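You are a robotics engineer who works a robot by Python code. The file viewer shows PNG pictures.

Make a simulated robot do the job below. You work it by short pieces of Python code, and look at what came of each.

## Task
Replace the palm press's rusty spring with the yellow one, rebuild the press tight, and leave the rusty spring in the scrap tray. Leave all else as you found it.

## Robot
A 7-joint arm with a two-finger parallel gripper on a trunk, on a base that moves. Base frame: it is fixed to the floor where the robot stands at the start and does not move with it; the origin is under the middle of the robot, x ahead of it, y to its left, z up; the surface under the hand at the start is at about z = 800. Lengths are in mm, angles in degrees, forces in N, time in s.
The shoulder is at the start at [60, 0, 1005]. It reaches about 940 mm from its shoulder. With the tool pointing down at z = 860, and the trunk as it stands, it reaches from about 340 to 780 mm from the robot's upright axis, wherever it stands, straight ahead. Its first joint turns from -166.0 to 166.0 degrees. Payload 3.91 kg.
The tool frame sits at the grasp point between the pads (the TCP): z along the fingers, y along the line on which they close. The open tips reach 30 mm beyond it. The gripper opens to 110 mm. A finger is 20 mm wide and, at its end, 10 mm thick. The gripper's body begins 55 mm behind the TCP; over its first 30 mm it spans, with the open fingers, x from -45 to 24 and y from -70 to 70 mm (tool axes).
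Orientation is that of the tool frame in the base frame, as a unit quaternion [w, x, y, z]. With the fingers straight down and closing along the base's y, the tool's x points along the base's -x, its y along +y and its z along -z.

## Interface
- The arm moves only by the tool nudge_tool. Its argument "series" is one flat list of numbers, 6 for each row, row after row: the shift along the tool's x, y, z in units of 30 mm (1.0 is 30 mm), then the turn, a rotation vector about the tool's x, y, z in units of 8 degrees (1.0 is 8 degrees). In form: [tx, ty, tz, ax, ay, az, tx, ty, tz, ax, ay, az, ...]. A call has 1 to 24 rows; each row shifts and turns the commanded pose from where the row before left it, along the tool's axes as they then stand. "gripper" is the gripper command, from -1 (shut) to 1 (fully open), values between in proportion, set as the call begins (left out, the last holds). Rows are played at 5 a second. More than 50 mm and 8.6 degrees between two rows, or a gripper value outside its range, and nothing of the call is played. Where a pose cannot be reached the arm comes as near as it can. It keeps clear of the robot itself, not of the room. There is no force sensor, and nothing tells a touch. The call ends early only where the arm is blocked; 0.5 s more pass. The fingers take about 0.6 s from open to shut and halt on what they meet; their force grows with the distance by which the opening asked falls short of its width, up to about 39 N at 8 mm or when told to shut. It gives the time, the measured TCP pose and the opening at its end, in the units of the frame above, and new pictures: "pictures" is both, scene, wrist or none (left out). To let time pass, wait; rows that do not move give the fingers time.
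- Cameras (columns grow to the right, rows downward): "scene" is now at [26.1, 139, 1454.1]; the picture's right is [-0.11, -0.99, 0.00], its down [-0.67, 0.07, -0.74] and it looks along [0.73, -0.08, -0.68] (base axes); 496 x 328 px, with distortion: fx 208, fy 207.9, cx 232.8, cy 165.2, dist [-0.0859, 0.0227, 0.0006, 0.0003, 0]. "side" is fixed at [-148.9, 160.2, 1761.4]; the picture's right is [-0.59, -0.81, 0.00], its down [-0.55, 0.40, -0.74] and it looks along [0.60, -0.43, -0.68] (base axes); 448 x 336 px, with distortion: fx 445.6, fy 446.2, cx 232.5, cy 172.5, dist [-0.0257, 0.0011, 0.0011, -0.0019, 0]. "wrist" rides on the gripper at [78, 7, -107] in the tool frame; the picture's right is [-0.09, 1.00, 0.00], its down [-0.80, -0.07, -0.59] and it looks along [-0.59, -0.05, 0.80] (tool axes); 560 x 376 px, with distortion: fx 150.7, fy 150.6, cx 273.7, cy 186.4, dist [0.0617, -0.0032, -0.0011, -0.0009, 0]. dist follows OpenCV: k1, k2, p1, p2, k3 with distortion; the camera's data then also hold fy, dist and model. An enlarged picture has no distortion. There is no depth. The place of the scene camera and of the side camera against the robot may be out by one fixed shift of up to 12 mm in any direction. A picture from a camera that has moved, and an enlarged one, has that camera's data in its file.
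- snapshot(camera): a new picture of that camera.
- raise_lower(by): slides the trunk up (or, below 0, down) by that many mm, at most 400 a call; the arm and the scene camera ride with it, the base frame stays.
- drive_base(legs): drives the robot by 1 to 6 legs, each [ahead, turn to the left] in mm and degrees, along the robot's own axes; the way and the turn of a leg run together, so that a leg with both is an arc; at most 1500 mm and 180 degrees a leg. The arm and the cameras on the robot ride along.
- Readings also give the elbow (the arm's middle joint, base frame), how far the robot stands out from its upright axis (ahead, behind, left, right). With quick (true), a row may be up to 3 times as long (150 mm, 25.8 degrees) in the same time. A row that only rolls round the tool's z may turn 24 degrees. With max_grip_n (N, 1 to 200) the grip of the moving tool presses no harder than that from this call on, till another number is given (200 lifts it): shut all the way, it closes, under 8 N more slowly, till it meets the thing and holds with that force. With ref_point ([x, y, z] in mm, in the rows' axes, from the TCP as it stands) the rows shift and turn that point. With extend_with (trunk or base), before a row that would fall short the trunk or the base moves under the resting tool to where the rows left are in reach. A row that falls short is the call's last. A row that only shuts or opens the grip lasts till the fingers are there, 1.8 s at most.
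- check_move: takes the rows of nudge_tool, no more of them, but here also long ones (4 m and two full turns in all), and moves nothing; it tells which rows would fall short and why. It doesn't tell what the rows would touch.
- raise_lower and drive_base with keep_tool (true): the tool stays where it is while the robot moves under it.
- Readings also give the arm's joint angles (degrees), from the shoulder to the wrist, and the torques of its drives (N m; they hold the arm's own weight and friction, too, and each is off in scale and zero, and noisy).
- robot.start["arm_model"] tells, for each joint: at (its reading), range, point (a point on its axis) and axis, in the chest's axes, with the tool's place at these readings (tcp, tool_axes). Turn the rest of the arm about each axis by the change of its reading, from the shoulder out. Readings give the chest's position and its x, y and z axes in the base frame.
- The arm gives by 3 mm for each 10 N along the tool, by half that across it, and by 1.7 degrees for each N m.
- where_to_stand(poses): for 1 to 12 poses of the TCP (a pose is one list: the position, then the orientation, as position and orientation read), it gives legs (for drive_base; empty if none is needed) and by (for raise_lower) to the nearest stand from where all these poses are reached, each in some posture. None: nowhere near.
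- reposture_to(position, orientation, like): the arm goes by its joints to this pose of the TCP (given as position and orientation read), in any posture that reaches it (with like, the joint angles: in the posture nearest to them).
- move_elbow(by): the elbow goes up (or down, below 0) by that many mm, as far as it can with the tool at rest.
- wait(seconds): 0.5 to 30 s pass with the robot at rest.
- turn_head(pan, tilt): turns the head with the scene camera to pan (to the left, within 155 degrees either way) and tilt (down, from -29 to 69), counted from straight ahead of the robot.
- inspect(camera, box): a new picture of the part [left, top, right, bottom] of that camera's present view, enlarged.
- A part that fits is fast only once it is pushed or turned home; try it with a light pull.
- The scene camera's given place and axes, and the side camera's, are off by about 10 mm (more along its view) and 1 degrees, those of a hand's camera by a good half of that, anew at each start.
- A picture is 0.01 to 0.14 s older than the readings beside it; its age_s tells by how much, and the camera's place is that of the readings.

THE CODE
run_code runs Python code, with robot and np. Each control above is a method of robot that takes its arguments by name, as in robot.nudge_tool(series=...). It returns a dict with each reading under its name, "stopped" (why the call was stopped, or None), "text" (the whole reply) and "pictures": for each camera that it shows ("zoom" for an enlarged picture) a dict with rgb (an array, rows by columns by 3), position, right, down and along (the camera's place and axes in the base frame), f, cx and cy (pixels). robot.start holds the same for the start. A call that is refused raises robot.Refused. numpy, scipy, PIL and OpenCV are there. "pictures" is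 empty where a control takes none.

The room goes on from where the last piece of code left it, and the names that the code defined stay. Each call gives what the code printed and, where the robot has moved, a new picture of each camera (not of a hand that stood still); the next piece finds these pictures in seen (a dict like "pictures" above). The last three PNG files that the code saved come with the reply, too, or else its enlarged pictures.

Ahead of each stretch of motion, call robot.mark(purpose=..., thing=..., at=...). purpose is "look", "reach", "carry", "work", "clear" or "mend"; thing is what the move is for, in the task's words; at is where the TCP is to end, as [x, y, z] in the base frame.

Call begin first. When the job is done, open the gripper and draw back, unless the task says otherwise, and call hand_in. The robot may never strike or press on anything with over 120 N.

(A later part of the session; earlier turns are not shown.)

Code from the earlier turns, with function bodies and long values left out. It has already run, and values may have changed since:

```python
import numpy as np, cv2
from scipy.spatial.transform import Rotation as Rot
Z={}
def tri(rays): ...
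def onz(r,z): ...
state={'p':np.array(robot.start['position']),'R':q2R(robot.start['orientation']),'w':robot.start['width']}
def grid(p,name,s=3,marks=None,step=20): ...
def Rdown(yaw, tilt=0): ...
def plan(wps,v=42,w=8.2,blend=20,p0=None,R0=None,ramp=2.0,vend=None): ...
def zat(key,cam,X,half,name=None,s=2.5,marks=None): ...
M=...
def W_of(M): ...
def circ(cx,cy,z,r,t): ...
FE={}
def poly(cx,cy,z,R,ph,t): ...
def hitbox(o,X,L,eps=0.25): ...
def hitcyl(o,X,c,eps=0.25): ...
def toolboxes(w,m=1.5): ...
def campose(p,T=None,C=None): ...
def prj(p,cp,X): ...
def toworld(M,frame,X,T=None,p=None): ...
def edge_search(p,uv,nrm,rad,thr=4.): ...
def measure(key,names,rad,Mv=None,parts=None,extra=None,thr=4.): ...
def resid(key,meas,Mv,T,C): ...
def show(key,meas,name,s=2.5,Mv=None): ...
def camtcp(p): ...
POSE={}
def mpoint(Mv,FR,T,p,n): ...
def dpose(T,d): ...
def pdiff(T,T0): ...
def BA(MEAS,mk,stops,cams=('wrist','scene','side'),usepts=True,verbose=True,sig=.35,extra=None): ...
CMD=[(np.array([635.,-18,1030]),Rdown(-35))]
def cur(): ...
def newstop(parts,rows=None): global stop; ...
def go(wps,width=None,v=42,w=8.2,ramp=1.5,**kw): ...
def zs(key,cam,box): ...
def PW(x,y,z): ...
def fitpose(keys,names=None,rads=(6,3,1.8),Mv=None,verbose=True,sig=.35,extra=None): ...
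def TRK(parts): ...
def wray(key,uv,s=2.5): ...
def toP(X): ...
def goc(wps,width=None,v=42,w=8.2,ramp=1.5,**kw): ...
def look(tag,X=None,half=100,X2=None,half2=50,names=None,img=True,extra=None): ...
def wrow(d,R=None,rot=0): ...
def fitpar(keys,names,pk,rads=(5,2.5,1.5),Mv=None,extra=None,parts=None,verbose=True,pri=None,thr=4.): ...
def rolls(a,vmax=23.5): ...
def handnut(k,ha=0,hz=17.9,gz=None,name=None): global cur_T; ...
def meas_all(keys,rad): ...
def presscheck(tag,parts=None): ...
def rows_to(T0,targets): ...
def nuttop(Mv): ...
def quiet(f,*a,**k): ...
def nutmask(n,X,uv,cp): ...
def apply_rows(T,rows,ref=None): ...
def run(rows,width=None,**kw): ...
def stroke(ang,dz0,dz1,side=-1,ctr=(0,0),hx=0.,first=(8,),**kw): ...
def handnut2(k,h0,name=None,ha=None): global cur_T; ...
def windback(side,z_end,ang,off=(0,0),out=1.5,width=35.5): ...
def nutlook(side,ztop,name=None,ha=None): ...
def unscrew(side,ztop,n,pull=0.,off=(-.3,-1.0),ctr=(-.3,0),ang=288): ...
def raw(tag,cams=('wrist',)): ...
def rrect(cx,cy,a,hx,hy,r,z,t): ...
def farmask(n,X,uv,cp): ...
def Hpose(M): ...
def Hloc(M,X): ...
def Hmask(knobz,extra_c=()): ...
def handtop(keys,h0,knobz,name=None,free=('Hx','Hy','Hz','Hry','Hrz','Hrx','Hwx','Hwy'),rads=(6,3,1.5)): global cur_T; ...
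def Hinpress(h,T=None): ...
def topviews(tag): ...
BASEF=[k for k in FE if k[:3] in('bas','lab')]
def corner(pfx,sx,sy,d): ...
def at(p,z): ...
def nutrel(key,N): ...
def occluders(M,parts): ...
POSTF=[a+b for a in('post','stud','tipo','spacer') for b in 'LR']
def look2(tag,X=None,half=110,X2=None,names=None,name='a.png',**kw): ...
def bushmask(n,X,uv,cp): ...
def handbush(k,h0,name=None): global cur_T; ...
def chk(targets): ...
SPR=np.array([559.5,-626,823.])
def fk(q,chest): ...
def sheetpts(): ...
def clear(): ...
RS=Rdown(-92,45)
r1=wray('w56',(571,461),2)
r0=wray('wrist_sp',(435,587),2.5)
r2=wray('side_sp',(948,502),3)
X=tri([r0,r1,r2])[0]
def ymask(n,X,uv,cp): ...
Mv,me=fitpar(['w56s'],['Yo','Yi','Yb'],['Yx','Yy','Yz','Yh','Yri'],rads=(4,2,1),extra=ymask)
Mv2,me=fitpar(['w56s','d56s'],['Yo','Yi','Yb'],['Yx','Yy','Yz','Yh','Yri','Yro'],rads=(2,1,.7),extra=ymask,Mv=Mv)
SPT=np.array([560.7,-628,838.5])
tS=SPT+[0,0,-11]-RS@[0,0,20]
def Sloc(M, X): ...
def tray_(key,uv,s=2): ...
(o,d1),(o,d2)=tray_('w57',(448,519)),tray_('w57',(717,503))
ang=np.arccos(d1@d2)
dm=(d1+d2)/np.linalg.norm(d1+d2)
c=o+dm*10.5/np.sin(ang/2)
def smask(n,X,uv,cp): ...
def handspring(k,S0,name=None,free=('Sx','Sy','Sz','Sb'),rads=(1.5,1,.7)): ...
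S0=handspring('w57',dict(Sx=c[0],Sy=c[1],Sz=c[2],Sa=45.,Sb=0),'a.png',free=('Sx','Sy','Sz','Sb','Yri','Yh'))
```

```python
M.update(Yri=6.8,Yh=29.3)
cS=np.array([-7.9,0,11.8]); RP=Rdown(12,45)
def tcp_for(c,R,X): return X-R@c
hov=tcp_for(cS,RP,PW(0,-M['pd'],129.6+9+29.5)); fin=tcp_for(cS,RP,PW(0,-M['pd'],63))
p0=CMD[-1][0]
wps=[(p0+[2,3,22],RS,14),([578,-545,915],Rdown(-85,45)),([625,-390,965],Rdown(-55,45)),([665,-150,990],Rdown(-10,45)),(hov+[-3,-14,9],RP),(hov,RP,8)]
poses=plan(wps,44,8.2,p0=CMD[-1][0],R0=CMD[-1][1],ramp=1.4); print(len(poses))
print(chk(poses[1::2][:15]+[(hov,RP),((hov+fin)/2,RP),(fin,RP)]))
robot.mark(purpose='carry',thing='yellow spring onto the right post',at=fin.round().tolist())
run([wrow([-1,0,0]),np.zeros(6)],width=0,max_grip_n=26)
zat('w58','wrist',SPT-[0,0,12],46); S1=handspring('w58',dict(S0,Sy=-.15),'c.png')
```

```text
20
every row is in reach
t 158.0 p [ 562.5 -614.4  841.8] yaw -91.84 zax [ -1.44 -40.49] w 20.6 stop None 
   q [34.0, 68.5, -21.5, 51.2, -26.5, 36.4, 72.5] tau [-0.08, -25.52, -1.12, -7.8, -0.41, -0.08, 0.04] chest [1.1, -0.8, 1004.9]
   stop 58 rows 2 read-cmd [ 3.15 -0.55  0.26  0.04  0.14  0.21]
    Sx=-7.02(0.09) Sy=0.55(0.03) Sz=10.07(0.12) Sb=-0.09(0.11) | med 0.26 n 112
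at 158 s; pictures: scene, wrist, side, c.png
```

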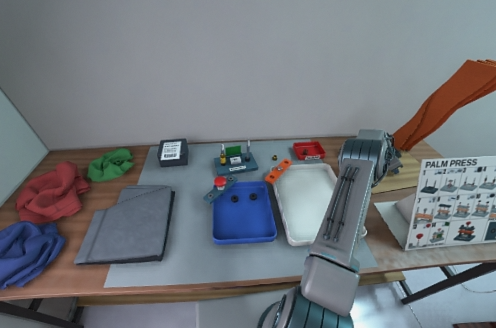

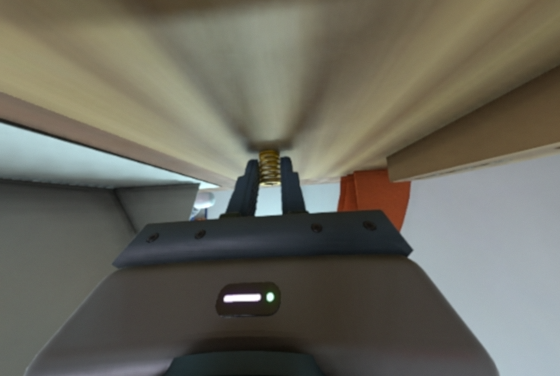

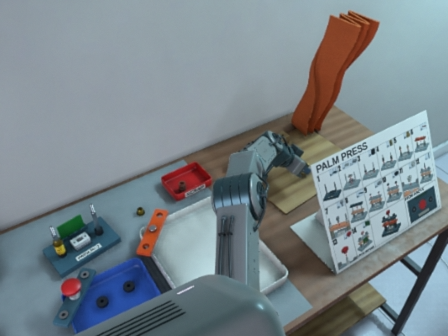

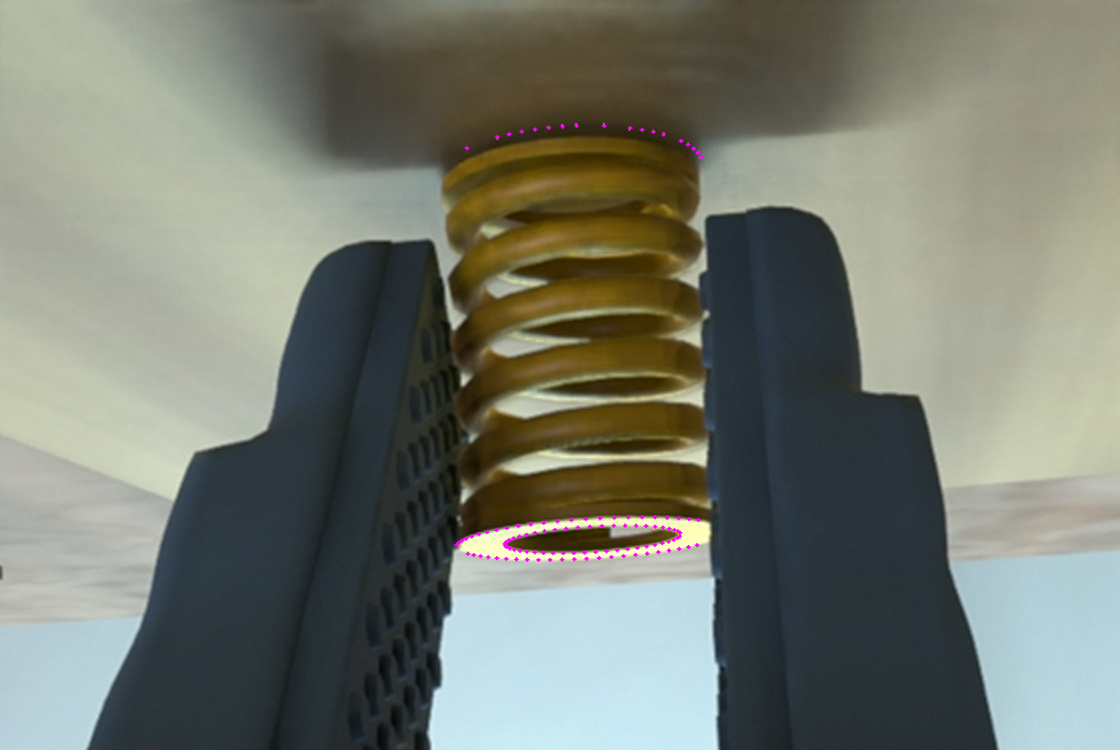

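```python
cS=np.array([-7.6,0,11.2]); hov=tcp_for(cS,RP,PW(0,-M['pd'],129.6+9+29.5)); p0=CMD[-1][0]
state['held']=[((-20,25),(-12,12),(2,42))]
goc([(p0+[2,3,22],RS,14),([578,-545,915],Rdown(-85,45)),([625,-390,965],Rdown(-55,45)),([665,-150,990],Rdown(-10,45)),(hov+[-3,-14,9],RP),(hov,RP,8)],v=44,ramp=1.4)
look2('w59',X=PW(0,-20,70),half=130,X2=PW(0,-M['pd'],140)); zat('s59','scene',PW(0,-40,125),42,'c.png',2.5); zat('d59','side',PW(0,-40,125),42);
```

```text
t 162.5 p [685.7  -2.3 974.4] yaw 12.37 zax [39.46  8.56] w 20.6 stop None 
   q [31.7, 30.8, 36.1, 106.3, -47.0, 6.0, 26.1] tau [0.24, -15.63, 4.97, -7.5, -0.1, -0.63, 0.05] chest [1.2, -0.7, 1005.9]
   stop 59 rows 20 read-cmd [-0.2   0.81  1.12 -0.13  0.12  0.31]
fit [685.37  -2.18 975.07] inpress [-14.28 -55.   171.81] yaw 12.30 zax [39.5   8.58] | med 0.32 n 179 sd [0.21 0.07 0.13 0.04 0.07 0.07]
    -tcp [-0.33  0.12  0.67  0.1  -0.03 -0.07] -cam [-1.63 -0.17 -0.82  0.02  0.05  0.04] -cmd [-1.15  0.85  1.17 -0.07  0.12  0.3 ]
at 162 s; pictures: scene, wrist, side, a.png, b.png, c.png
```

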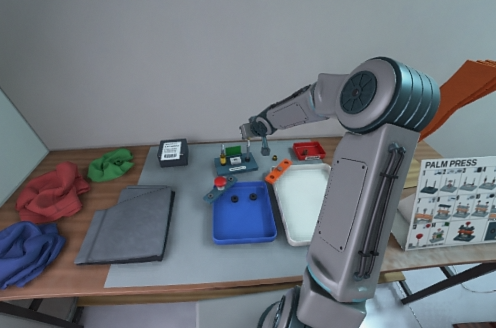

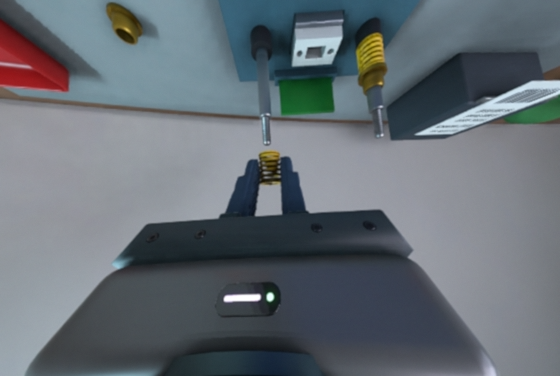

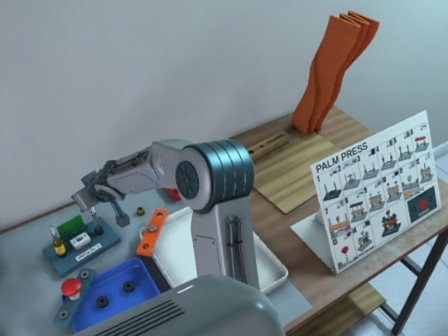

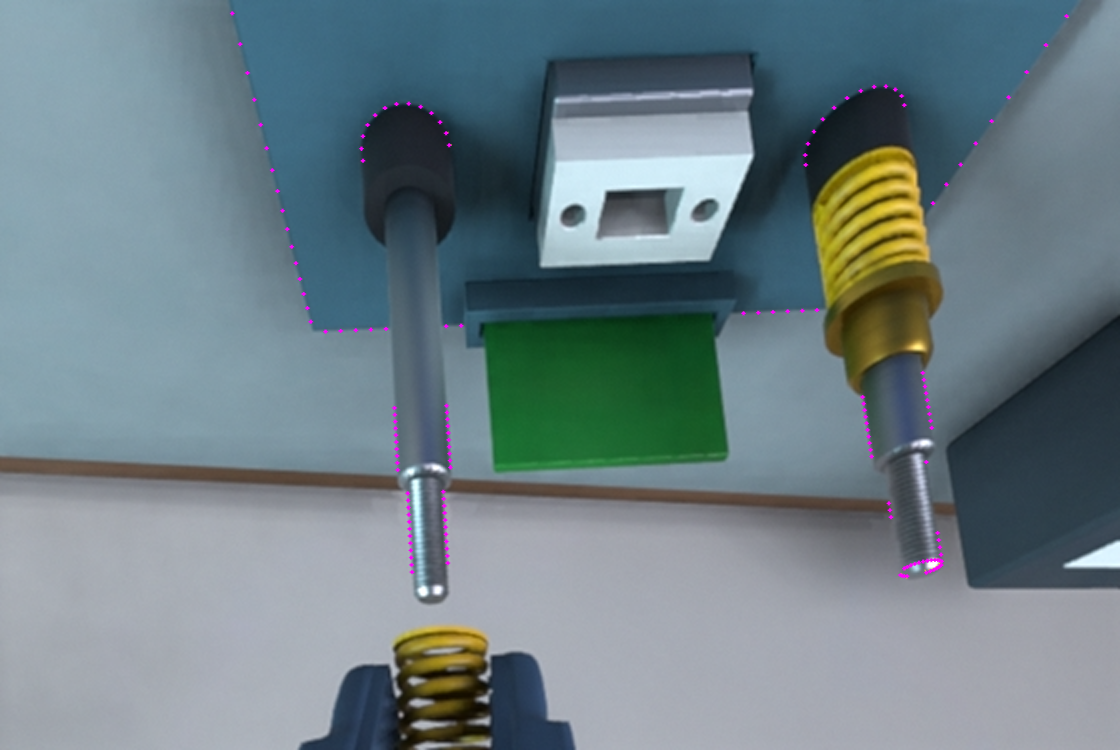

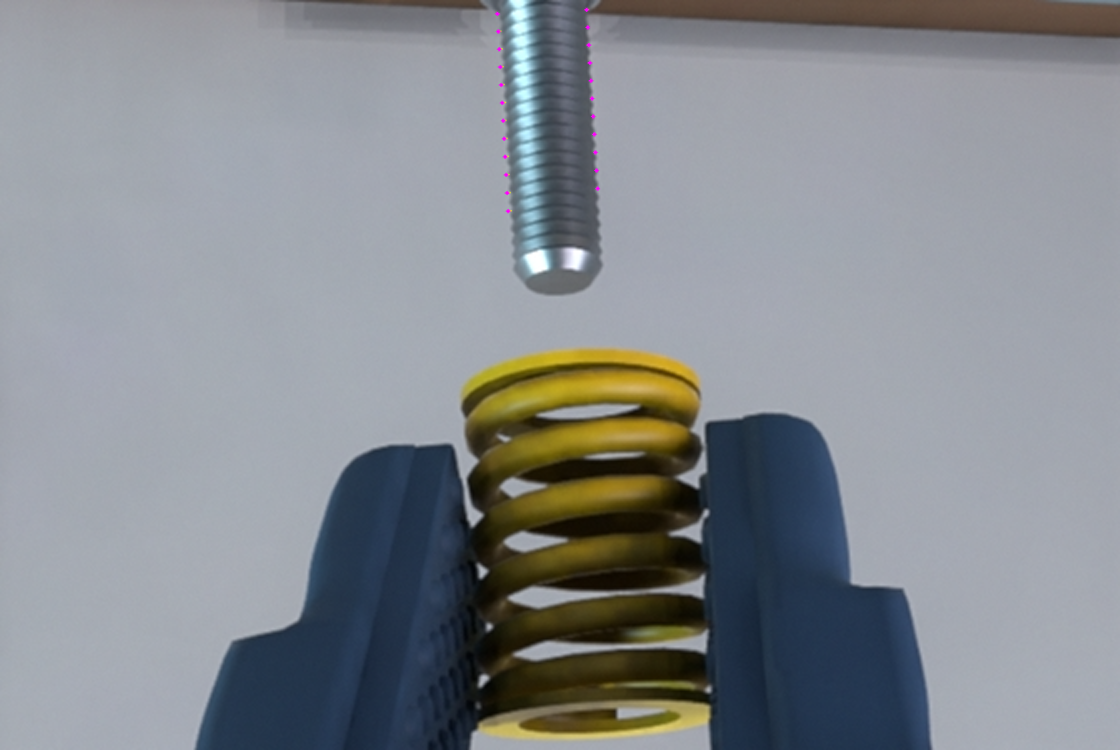

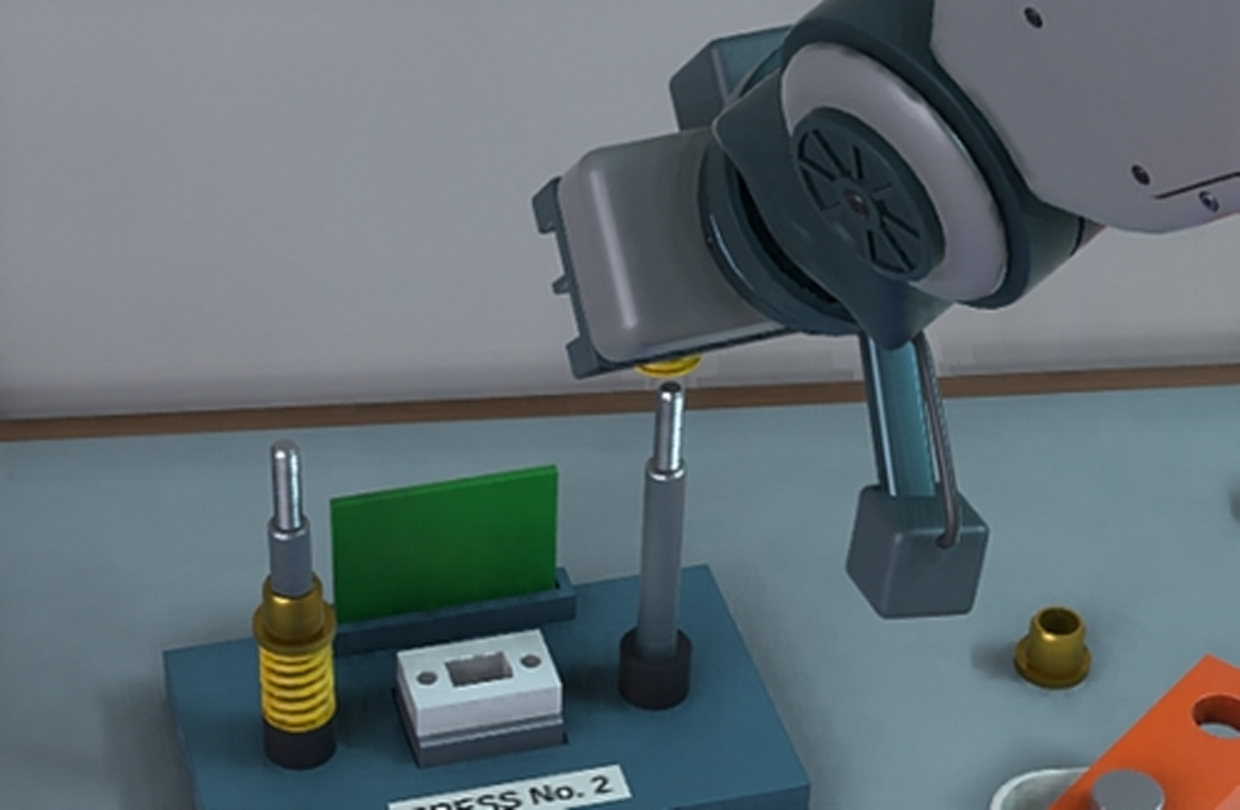

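```python
(o,d1),(o,d2)=tray_('w59f',(461,398)),tray_('w59f',(702,381)); ang=np.arccos(d1@d2); dm=(d1+d2)/np.linalg.norm(d1+d2)
for r_ in(10.4,10.5,10.6):
    c=o+dm*r_/np.sin(ang/2); print(r_,c.round(2),toP(cur()[0]+cur()[1]@c).round(2))
# radius of the rusty twin, whose height was known
FE['Rt']=('loop','press',lambda M,t:circ(M['wxR'],-M['pd']+M['wyR'],62.7,M['Yro'],t),64)
Z['w52f']['parts']={'nobushR','nospringR'}
fitpar(['w52f'],['Rt'],['Yro','wxR','wyR'],rads=(3,1.5,1))
def smask(n,X,uv,cp):
    c=X.mean(0); d=cp[0]-c; d[2]=0; d/=np.linalg.norm(d)
    return (X-c)@d>(1 if n=='Sb' else -99)
zat('w59g','wrist',PW(0,-M['pd'],150),46)
S2=handspring('w59g',dict(Sx=-7.6,Sy=0,Sz=11.2,Sa=45.,Sb=0),'a.png',free=('Sx','Sy','Sz','Sb','Yh'),rads=(2,1,.7))
Mx=dict(M,**S2); print('top',toP(cur()[0]+cur()[1]@Sloc(Mx,np.zeros((1,3)))[0]).round(2),'bottom',toP(cur()[0]+cur()[1]@Sloc(Mx,np.array([[0,0,29.3]]))[0]).round(2))
# scene camera, referred to the press
Mv,me=fitpar(['s59'],BASEF+POSTF,['px','py','z0'],rads=(1.5,.8),extra=lambda n,X,uv,cp:uv[:,1]>152,pri={'z0':(M['z0'],.5)})
dS=np.array([Mv['px']-M['px'],Mv['py']-M['py'],Mv['z0']-M['z0']]); print(dS)
o,d=wray('s59',(667,376.5),2.5); o=o-dS
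for zb in(139.5,140.5,141.5):
    X=onz((o,d),M['z0']+zb); h=d[:2]/np.linalg.norm(d[:2]); print(zb,toP(X+np.r_[h*10.5,0]).round(2))
o,d=wray('s59',(670,386.5),2.5); print('stud',toP(onz((o-dS,d),M['z0']+129.6)))
```

```text
10.4 [12.75  0.54 31.66] [ -1.09 -53.26 140.38]
10.5 [12.13  0.42 32.96] [  0.27 -53.25 139.89]
10.6 [11.51  0.3  34.26] [  1.63 -53.25 139.41]
    Yro=10.79(0.01) wxR=0.09(0.02) wyR=0.53(0.02) | med 0.11 n 44
    Sx=-8.93(0.22) Sy=0.15(0.04) Sz=12.81(0.30) Sb=-0.19(0.10) Yh=29.07(0.09) | med 0.13 n 122
top [  1.01 -53.44 169.03] bottom [  0.93 -53.4  139.73]
    px=694.15(0.26) py=53.98(0.04) z0=802.48(0.23) | med 0.17 n 221
[ 1.3094519  -0.17627743 -0.77893915]
139.5 [  1.96 -54.41 139.5 ]
140.5 [  0.66 -53.98 140.5 ]
141.5 [ -0.63 -53.56 141.5 ]
stud [  0.14614602 -54.84909226 129.6       ]
at 162 s; pictures: a.png
```

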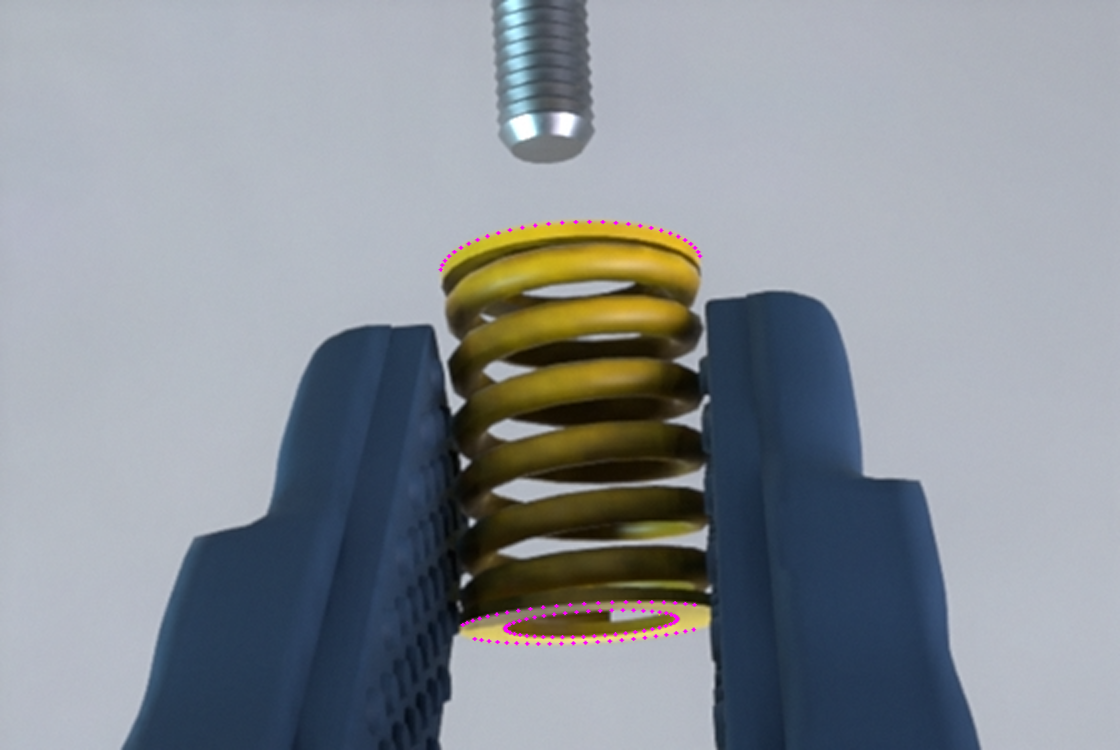

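```python
zat('w59L','wrist',PW(0,M['pd'],45),46,'a.png',2); zat('w59R','wrist',PW(0,-M['pd'],35),46,'b.png',2); zat('s59z','scene',PW(0,-M['pd'],130),24,'c.png',2.5)
print(Z['w59L']['f'],Z['w59f']['f'],Z['w59g']['f'])
```

```text
971.7 850.1 919.6
at 162 s; pictures: a.png, b.png, c.png
```

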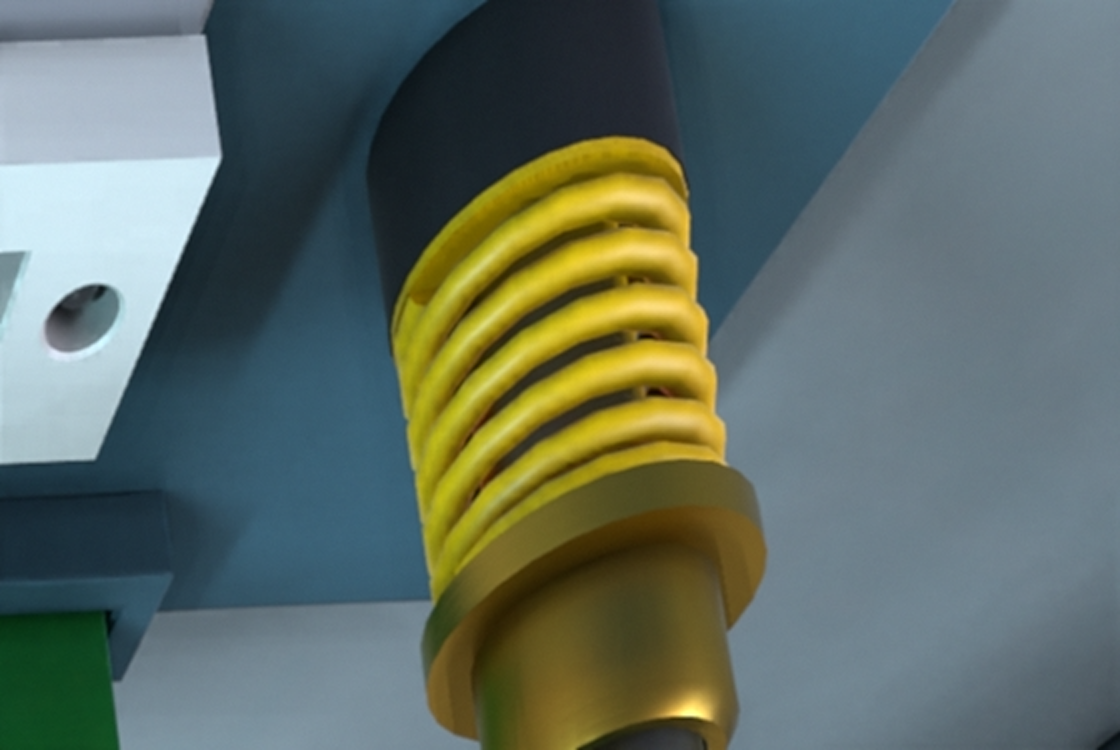

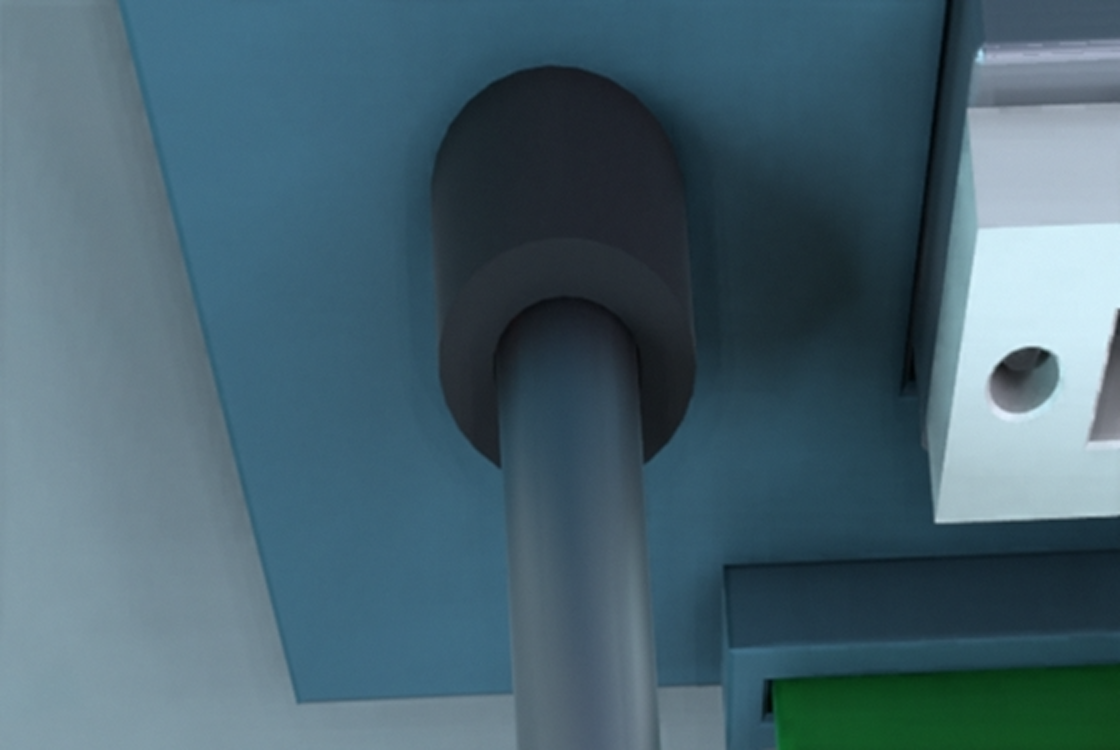

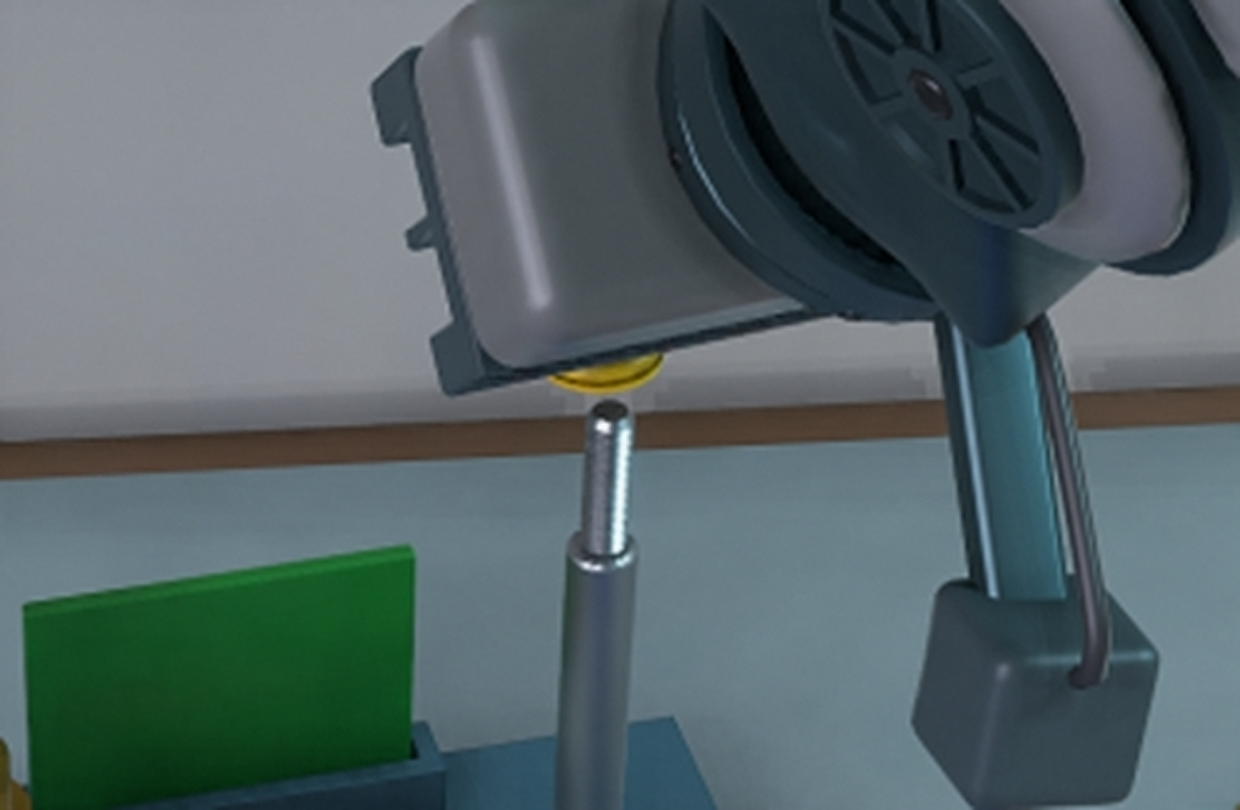

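```python
import inspect
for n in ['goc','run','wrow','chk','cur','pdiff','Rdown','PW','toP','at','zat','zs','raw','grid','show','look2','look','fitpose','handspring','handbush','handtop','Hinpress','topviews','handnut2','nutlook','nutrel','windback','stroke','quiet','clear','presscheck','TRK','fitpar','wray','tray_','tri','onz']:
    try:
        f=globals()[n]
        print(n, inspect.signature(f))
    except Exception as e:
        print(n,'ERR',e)
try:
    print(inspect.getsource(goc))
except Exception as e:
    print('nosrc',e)
print(M); print(state)
print(CMD[-1]); print(cur())
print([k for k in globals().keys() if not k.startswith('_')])
```

```text
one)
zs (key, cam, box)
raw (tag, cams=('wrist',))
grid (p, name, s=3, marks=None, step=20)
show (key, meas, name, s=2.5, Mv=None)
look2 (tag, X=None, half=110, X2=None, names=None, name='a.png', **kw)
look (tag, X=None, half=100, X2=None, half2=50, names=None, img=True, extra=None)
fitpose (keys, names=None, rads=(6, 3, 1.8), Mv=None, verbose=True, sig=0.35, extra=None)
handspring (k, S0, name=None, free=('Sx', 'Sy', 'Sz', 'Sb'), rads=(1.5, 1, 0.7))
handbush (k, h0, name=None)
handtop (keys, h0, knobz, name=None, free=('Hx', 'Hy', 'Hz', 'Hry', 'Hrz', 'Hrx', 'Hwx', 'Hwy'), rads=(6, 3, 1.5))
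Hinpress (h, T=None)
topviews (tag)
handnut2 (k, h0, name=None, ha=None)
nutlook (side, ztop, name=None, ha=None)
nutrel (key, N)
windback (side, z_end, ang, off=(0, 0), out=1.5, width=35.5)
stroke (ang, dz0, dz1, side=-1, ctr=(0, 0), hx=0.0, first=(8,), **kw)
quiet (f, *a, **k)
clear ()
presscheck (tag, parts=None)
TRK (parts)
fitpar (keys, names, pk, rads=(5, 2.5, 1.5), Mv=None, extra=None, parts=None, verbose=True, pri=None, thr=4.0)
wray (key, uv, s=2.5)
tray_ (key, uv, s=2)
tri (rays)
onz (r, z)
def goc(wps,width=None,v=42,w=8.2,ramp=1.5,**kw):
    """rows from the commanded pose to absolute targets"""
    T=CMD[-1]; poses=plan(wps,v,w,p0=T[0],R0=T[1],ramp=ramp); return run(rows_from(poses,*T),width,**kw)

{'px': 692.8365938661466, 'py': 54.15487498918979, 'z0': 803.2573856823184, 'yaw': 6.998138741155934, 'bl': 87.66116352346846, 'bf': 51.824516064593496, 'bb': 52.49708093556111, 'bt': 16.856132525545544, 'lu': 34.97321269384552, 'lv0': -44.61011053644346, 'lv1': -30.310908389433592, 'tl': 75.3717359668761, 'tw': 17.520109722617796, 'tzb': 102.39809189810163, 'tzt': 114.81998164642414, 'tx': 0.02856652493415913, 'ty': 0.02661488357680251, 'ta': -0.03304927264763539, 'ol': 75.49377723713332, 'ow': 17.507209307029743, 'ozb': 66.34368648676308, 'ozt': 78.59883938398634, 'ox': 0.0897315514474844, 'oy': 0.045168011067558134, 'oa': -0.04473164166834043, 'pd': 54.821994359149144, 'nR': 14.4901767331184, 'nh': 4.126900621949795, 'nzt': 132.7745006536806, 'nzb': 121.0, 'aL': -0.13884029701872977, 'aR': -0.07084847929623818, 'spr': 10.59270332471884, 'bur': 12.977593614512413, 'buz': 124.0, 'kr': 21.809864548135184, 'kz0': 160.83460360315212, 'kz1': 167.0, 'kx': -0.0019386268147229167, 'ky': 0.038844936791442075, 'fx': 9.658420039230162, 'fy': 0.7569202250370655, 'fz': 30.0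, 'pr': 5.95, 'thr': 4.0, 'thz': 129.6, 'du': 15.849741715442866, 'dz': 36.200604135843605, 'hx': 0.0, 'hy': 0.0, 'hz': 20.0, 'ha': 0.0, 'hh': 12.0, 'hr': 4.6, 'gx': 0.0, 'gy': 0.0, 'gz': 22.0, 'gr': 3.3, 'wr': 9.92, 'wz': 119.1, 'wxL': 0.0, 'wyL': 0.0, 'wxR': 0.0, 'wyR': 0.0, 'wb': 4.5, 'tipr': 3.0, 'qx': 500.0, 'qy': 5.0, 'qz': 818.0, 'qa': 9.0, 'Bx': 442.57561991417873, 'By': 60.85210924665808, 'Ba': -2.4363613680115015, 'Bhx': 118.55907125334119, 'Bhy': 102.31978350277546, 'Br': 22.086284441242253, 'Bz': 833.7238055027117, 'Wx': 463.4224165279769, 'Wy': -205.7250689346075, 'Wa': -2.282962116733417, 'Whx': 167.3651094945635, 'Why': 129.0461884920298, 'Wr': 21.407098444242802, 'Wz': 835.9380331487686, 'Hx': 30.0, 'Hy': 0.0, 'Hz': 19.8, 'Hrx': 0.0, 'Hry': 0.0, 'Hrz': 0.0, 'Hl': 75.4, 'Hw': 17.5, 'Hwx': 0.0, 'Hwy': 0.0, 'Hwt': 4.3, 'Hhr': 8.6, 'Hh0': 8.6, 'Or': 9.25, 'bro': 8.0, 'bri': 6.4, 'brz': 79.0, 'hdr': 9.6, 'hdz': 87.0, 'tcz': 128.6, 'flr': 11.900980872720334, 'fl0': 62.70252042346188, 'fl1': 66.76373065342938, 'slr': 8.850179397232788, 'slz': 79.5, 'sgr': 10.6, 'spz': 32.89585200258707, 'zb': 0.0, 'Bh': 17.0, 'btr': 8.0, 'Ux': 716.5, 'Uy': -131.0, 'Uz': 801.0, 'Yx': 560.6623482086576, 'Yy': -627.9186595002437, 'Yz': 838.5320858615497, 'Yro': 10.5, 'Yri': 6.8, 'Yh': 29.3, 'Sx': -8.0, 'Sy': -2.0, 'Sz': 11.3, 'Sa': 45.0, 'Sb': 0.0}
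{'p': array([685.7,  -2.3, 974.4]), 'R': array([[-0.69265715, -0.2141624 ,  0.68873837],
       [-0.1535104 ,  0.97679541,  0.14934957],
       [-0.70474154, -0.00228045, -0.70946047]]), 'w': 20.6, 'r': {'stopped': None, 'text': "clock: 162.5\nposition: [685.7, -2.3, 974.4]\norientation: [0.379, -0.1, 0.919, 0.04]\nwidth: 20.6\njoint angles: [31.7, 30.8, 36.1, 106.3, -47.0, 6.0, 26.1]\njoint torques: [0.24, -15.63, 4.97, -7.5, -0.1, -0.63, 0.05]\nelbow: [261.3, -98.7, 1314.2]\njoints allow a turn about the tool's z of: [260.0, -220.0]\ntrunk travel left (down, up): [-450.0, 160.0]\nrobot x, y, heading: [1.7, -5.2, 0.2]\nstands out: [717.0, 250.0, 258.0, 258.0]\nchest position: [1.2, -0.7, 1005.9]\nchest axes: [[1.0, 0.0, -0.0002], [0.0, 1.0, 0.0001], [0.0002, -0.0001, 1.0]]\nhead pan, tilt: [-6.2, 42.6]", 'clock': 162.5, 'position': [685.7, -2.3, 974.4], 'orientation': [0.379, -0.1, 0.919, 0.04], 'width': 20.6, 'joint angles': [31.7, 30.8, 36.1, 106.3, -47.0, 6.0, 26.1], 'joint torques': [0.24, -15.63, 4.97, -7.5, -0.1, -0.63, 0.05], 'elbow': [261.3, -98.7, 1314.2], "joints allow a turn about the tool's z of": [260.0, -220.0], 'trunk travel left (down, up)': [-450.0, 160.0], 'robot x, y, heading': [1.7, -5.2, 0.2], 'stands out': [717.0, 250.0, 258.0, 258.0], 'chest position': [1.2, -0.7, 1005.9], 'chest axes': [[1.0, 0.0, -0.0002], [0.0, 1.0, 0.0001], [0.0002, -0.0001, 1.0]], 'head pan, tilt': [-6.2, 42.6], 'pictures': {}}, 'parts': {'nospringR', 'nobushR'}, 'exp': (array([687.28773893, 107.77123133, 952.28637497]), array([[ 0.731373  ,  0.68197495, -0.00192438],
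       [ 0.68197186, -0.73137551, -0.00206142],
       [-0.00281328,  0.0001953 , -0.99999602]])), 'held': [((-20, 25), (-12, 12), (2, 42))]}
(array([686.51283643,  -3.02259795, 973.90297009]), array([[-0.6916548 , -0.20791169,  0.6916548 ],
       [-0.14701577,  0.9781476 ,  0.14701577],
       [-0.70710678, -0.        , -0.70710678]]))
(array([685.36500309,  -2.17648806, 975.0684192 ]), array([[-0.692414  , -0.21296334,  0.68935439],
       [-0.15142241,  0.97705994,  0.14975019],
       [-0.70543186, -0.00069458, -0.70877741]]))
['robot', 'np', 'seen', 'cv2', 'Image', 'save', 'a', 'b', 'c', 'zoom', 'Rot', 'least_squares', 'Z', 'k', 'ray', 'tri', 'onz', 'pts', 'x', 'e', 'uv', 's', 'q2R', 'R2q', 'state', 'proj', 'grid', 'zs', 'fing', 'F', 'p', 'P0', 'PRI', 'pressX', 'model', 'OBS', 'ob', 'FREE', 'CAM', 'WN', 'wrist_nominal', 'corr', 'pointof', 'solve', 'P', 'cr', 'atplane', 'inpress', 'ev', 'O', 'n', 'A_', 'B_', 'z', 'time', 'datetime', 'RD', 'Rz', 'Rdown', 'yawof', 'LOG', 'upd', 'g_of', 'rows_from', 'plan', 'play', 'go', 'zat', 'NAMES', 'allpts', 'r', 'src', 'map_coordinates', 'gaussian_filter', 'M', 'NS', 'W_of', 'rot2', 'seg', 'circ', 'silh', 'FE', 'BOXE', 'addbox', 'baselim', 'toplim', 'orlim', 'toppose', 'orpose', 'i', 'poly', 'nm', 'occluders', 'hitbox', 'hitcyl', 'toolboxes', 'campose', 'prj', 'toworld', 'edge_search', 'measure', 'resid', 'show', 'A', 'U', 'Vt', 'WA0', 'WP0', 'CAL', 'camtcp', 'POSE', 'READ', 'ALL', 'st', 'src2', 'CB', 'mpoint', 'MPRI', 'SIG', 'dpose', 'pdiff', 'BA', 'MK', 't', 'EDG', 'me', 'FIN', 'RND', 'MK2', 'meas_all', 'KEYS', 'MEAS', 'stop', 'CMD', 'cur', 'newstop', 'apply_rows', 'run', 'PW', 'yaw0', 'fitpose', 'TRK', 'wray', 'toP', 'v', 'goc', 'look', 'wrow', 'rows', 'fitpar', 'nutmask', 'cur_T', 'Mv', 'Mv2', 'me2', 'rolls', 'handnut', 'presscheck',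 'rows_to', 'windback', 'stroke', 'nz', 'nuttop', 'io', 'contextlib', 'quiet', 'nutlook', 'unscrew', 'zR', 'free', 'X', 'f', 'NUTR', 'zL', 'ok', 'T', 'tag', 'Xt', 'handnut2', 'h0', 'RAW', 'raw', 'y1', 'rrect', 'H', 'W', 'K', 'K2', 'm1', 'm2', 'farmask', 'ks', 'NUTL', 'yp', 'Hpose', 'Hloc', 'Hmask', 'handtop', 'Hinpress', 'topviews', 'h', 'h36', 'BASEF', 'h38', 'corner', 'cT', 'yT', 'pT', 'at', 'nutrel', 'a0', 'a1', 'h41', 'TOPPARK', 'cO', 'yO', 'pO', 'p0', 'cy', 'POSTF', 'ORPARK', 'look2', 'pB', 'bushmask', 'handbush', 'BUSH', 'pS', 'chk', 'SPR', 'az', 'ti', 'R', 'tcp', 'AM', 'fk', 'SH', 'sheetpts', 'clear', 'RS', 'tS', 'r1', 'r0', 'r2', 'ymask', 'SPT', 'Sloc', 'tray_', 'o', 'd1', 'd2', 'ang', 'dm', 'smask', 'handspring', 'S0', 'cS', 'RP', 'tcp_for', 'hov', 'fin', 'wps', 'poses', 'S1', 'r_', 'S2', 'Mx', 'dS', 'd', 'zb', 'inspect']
at 162 s; pictures: none, as the robot has not moved
```

```python
zat('v59w','wrist',PW(0,-54.8,125),70,'a.png',2)
zat('v59s','scene',PW(0,-54.8,125),40,'b.png',2)
zat('v59d','side',PW(0,-54.8,125),40,'c.png',2)
T=cur()
for c in ([-9.5,.1,13.5],[-8.93,.147,12.8]):
    top=T[0]+T[1]@np.array(c); print(toP(top).round(2))
```

```text
[  1.9  -53.4  168.94]
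[  1.   -53.44 169.04]
at 162 s; pictures: a.png, b.png, c.png
```

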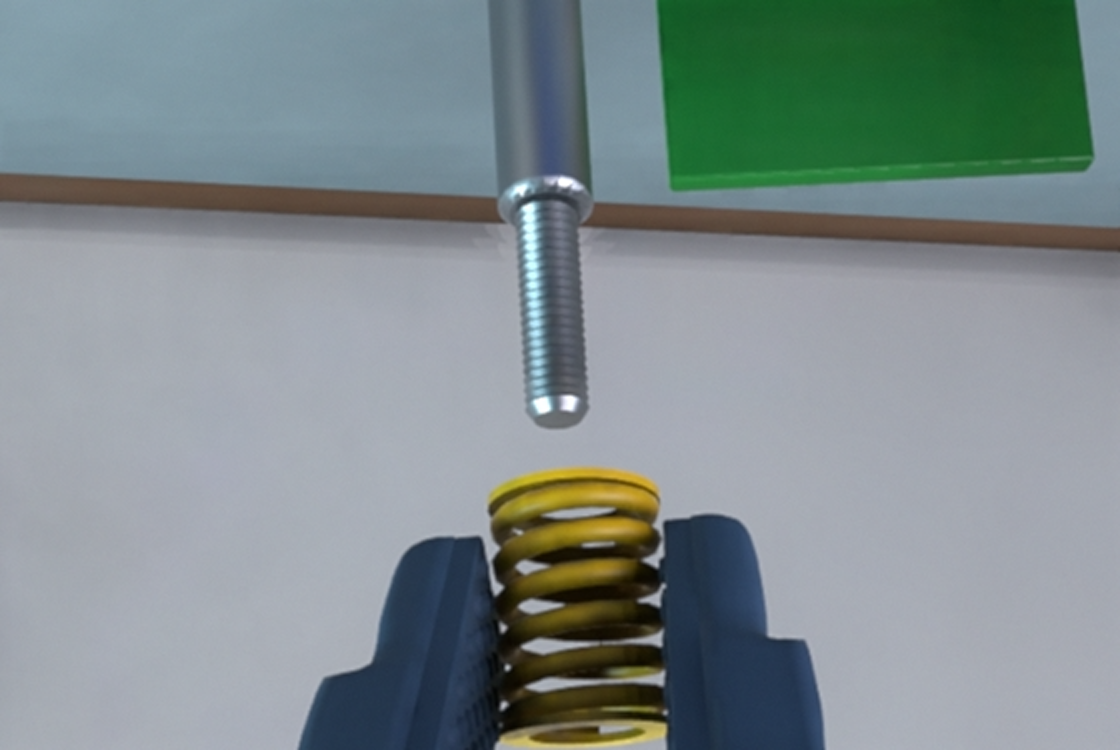

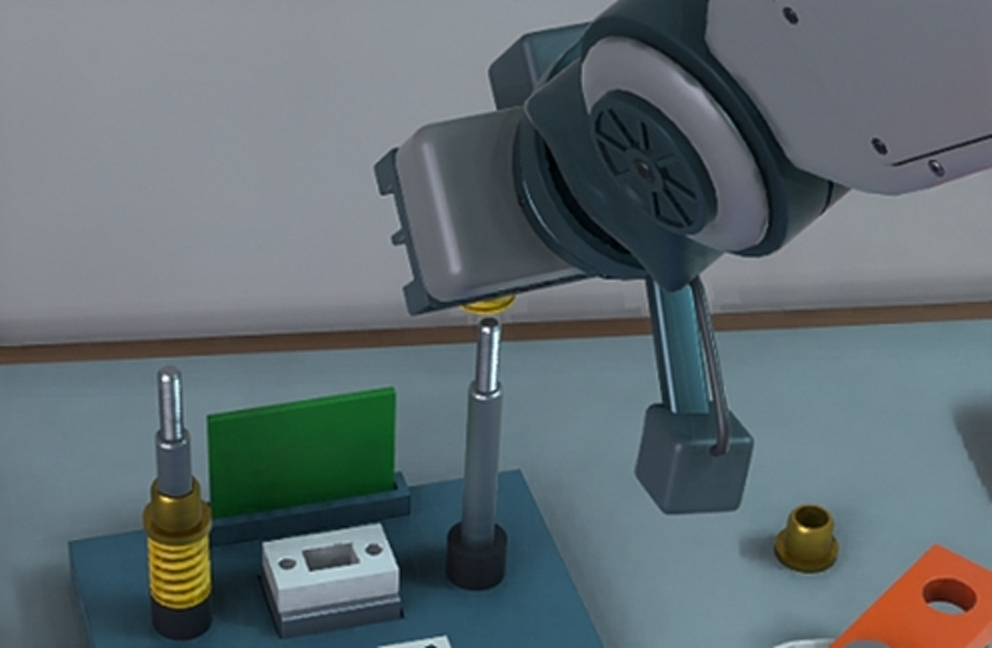

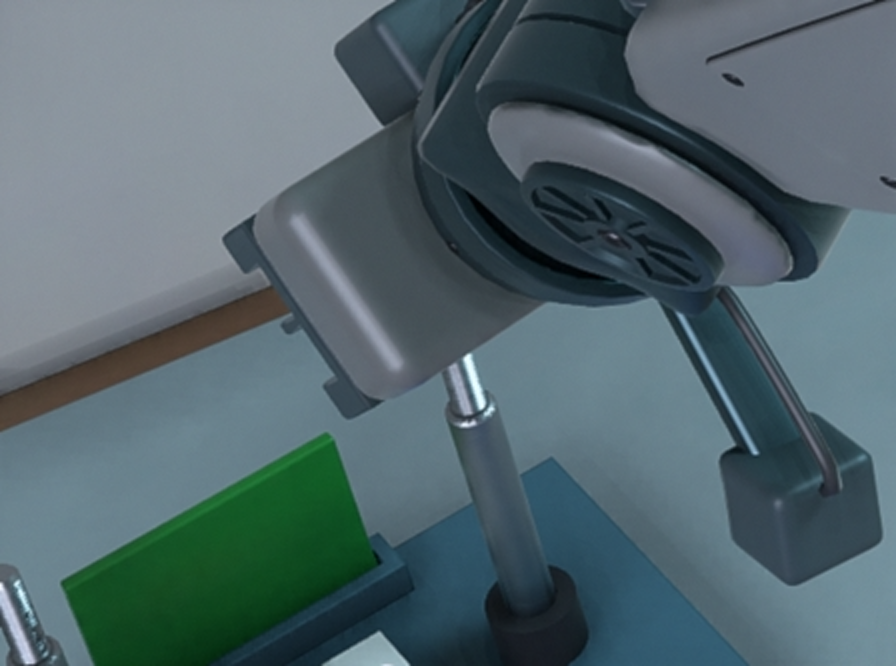

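```python
Rp=W_of(M)[1]
c0=CMD[-1][0].copy()
d=Rp@np.array([-1.9,-1.4,0])
robot.mark(purpose='carry',thing='yellow spring',at=[float(x) for x in (c0+d+[0,0,-105.5])])
goc([(c0+d+[0,0,-5],None,5),(c0+d+[0,0,-33],None,9)],ramp=1.5)
look2('v60',X=PW(0,-30,70),half=130,X2=PW(0,-54.8,115))
T=cur()
for c in ([-9.5,.1,13.5],[-8.93,.147,12.8]):
    top=T[0]+T[1]@np.array(c); print(toP(top).round(2))
grid(Z['v60f'],'b.png',2)
zat('v60s','scene',PW(0,-54.8,115),30,'c.png',2)
```

```text
t 164.0 p [684.5  -2.5 939.6] yaw 12.26 zax [39.47  8.52] w 20.6 stop None 
   q [23.5, 31.8, 25.0, 108.0, -47.1, -0.7, 28.0] tau [-0.69, -16.83, 3.79, -7.26, 0.03, -0.69, 0.13] chest [1.1, -0.6, 1005.9]
   stop 60 rows 6 read-cmd [-0.08  1.66 -1.   -0.17  0.12  0.26]
fit [684.13  -3.2  940.3 ] inpress [-15.63 -55.87 137.05] yaw 12.33 zax [39.63  8.63] | med 0.28 n 147 sd [0.16 0.1  0.13 0.05 0.08 0.07]
    -tcp [-0.37 -0.7   0.7   0.1  -0.24  0.07] -cam [-0.86  0.16 -0.14  0.18 -0.15  0.08] -cmd [-0.66  1.44 -0.6  -0.03 -0.08  0.33]
[  0.56 -54.26 134.24]
[ -0.34 -54.3  134.33]
at 164 s; pictures: scene, wrist, side, a.png, b.png, c.png
```

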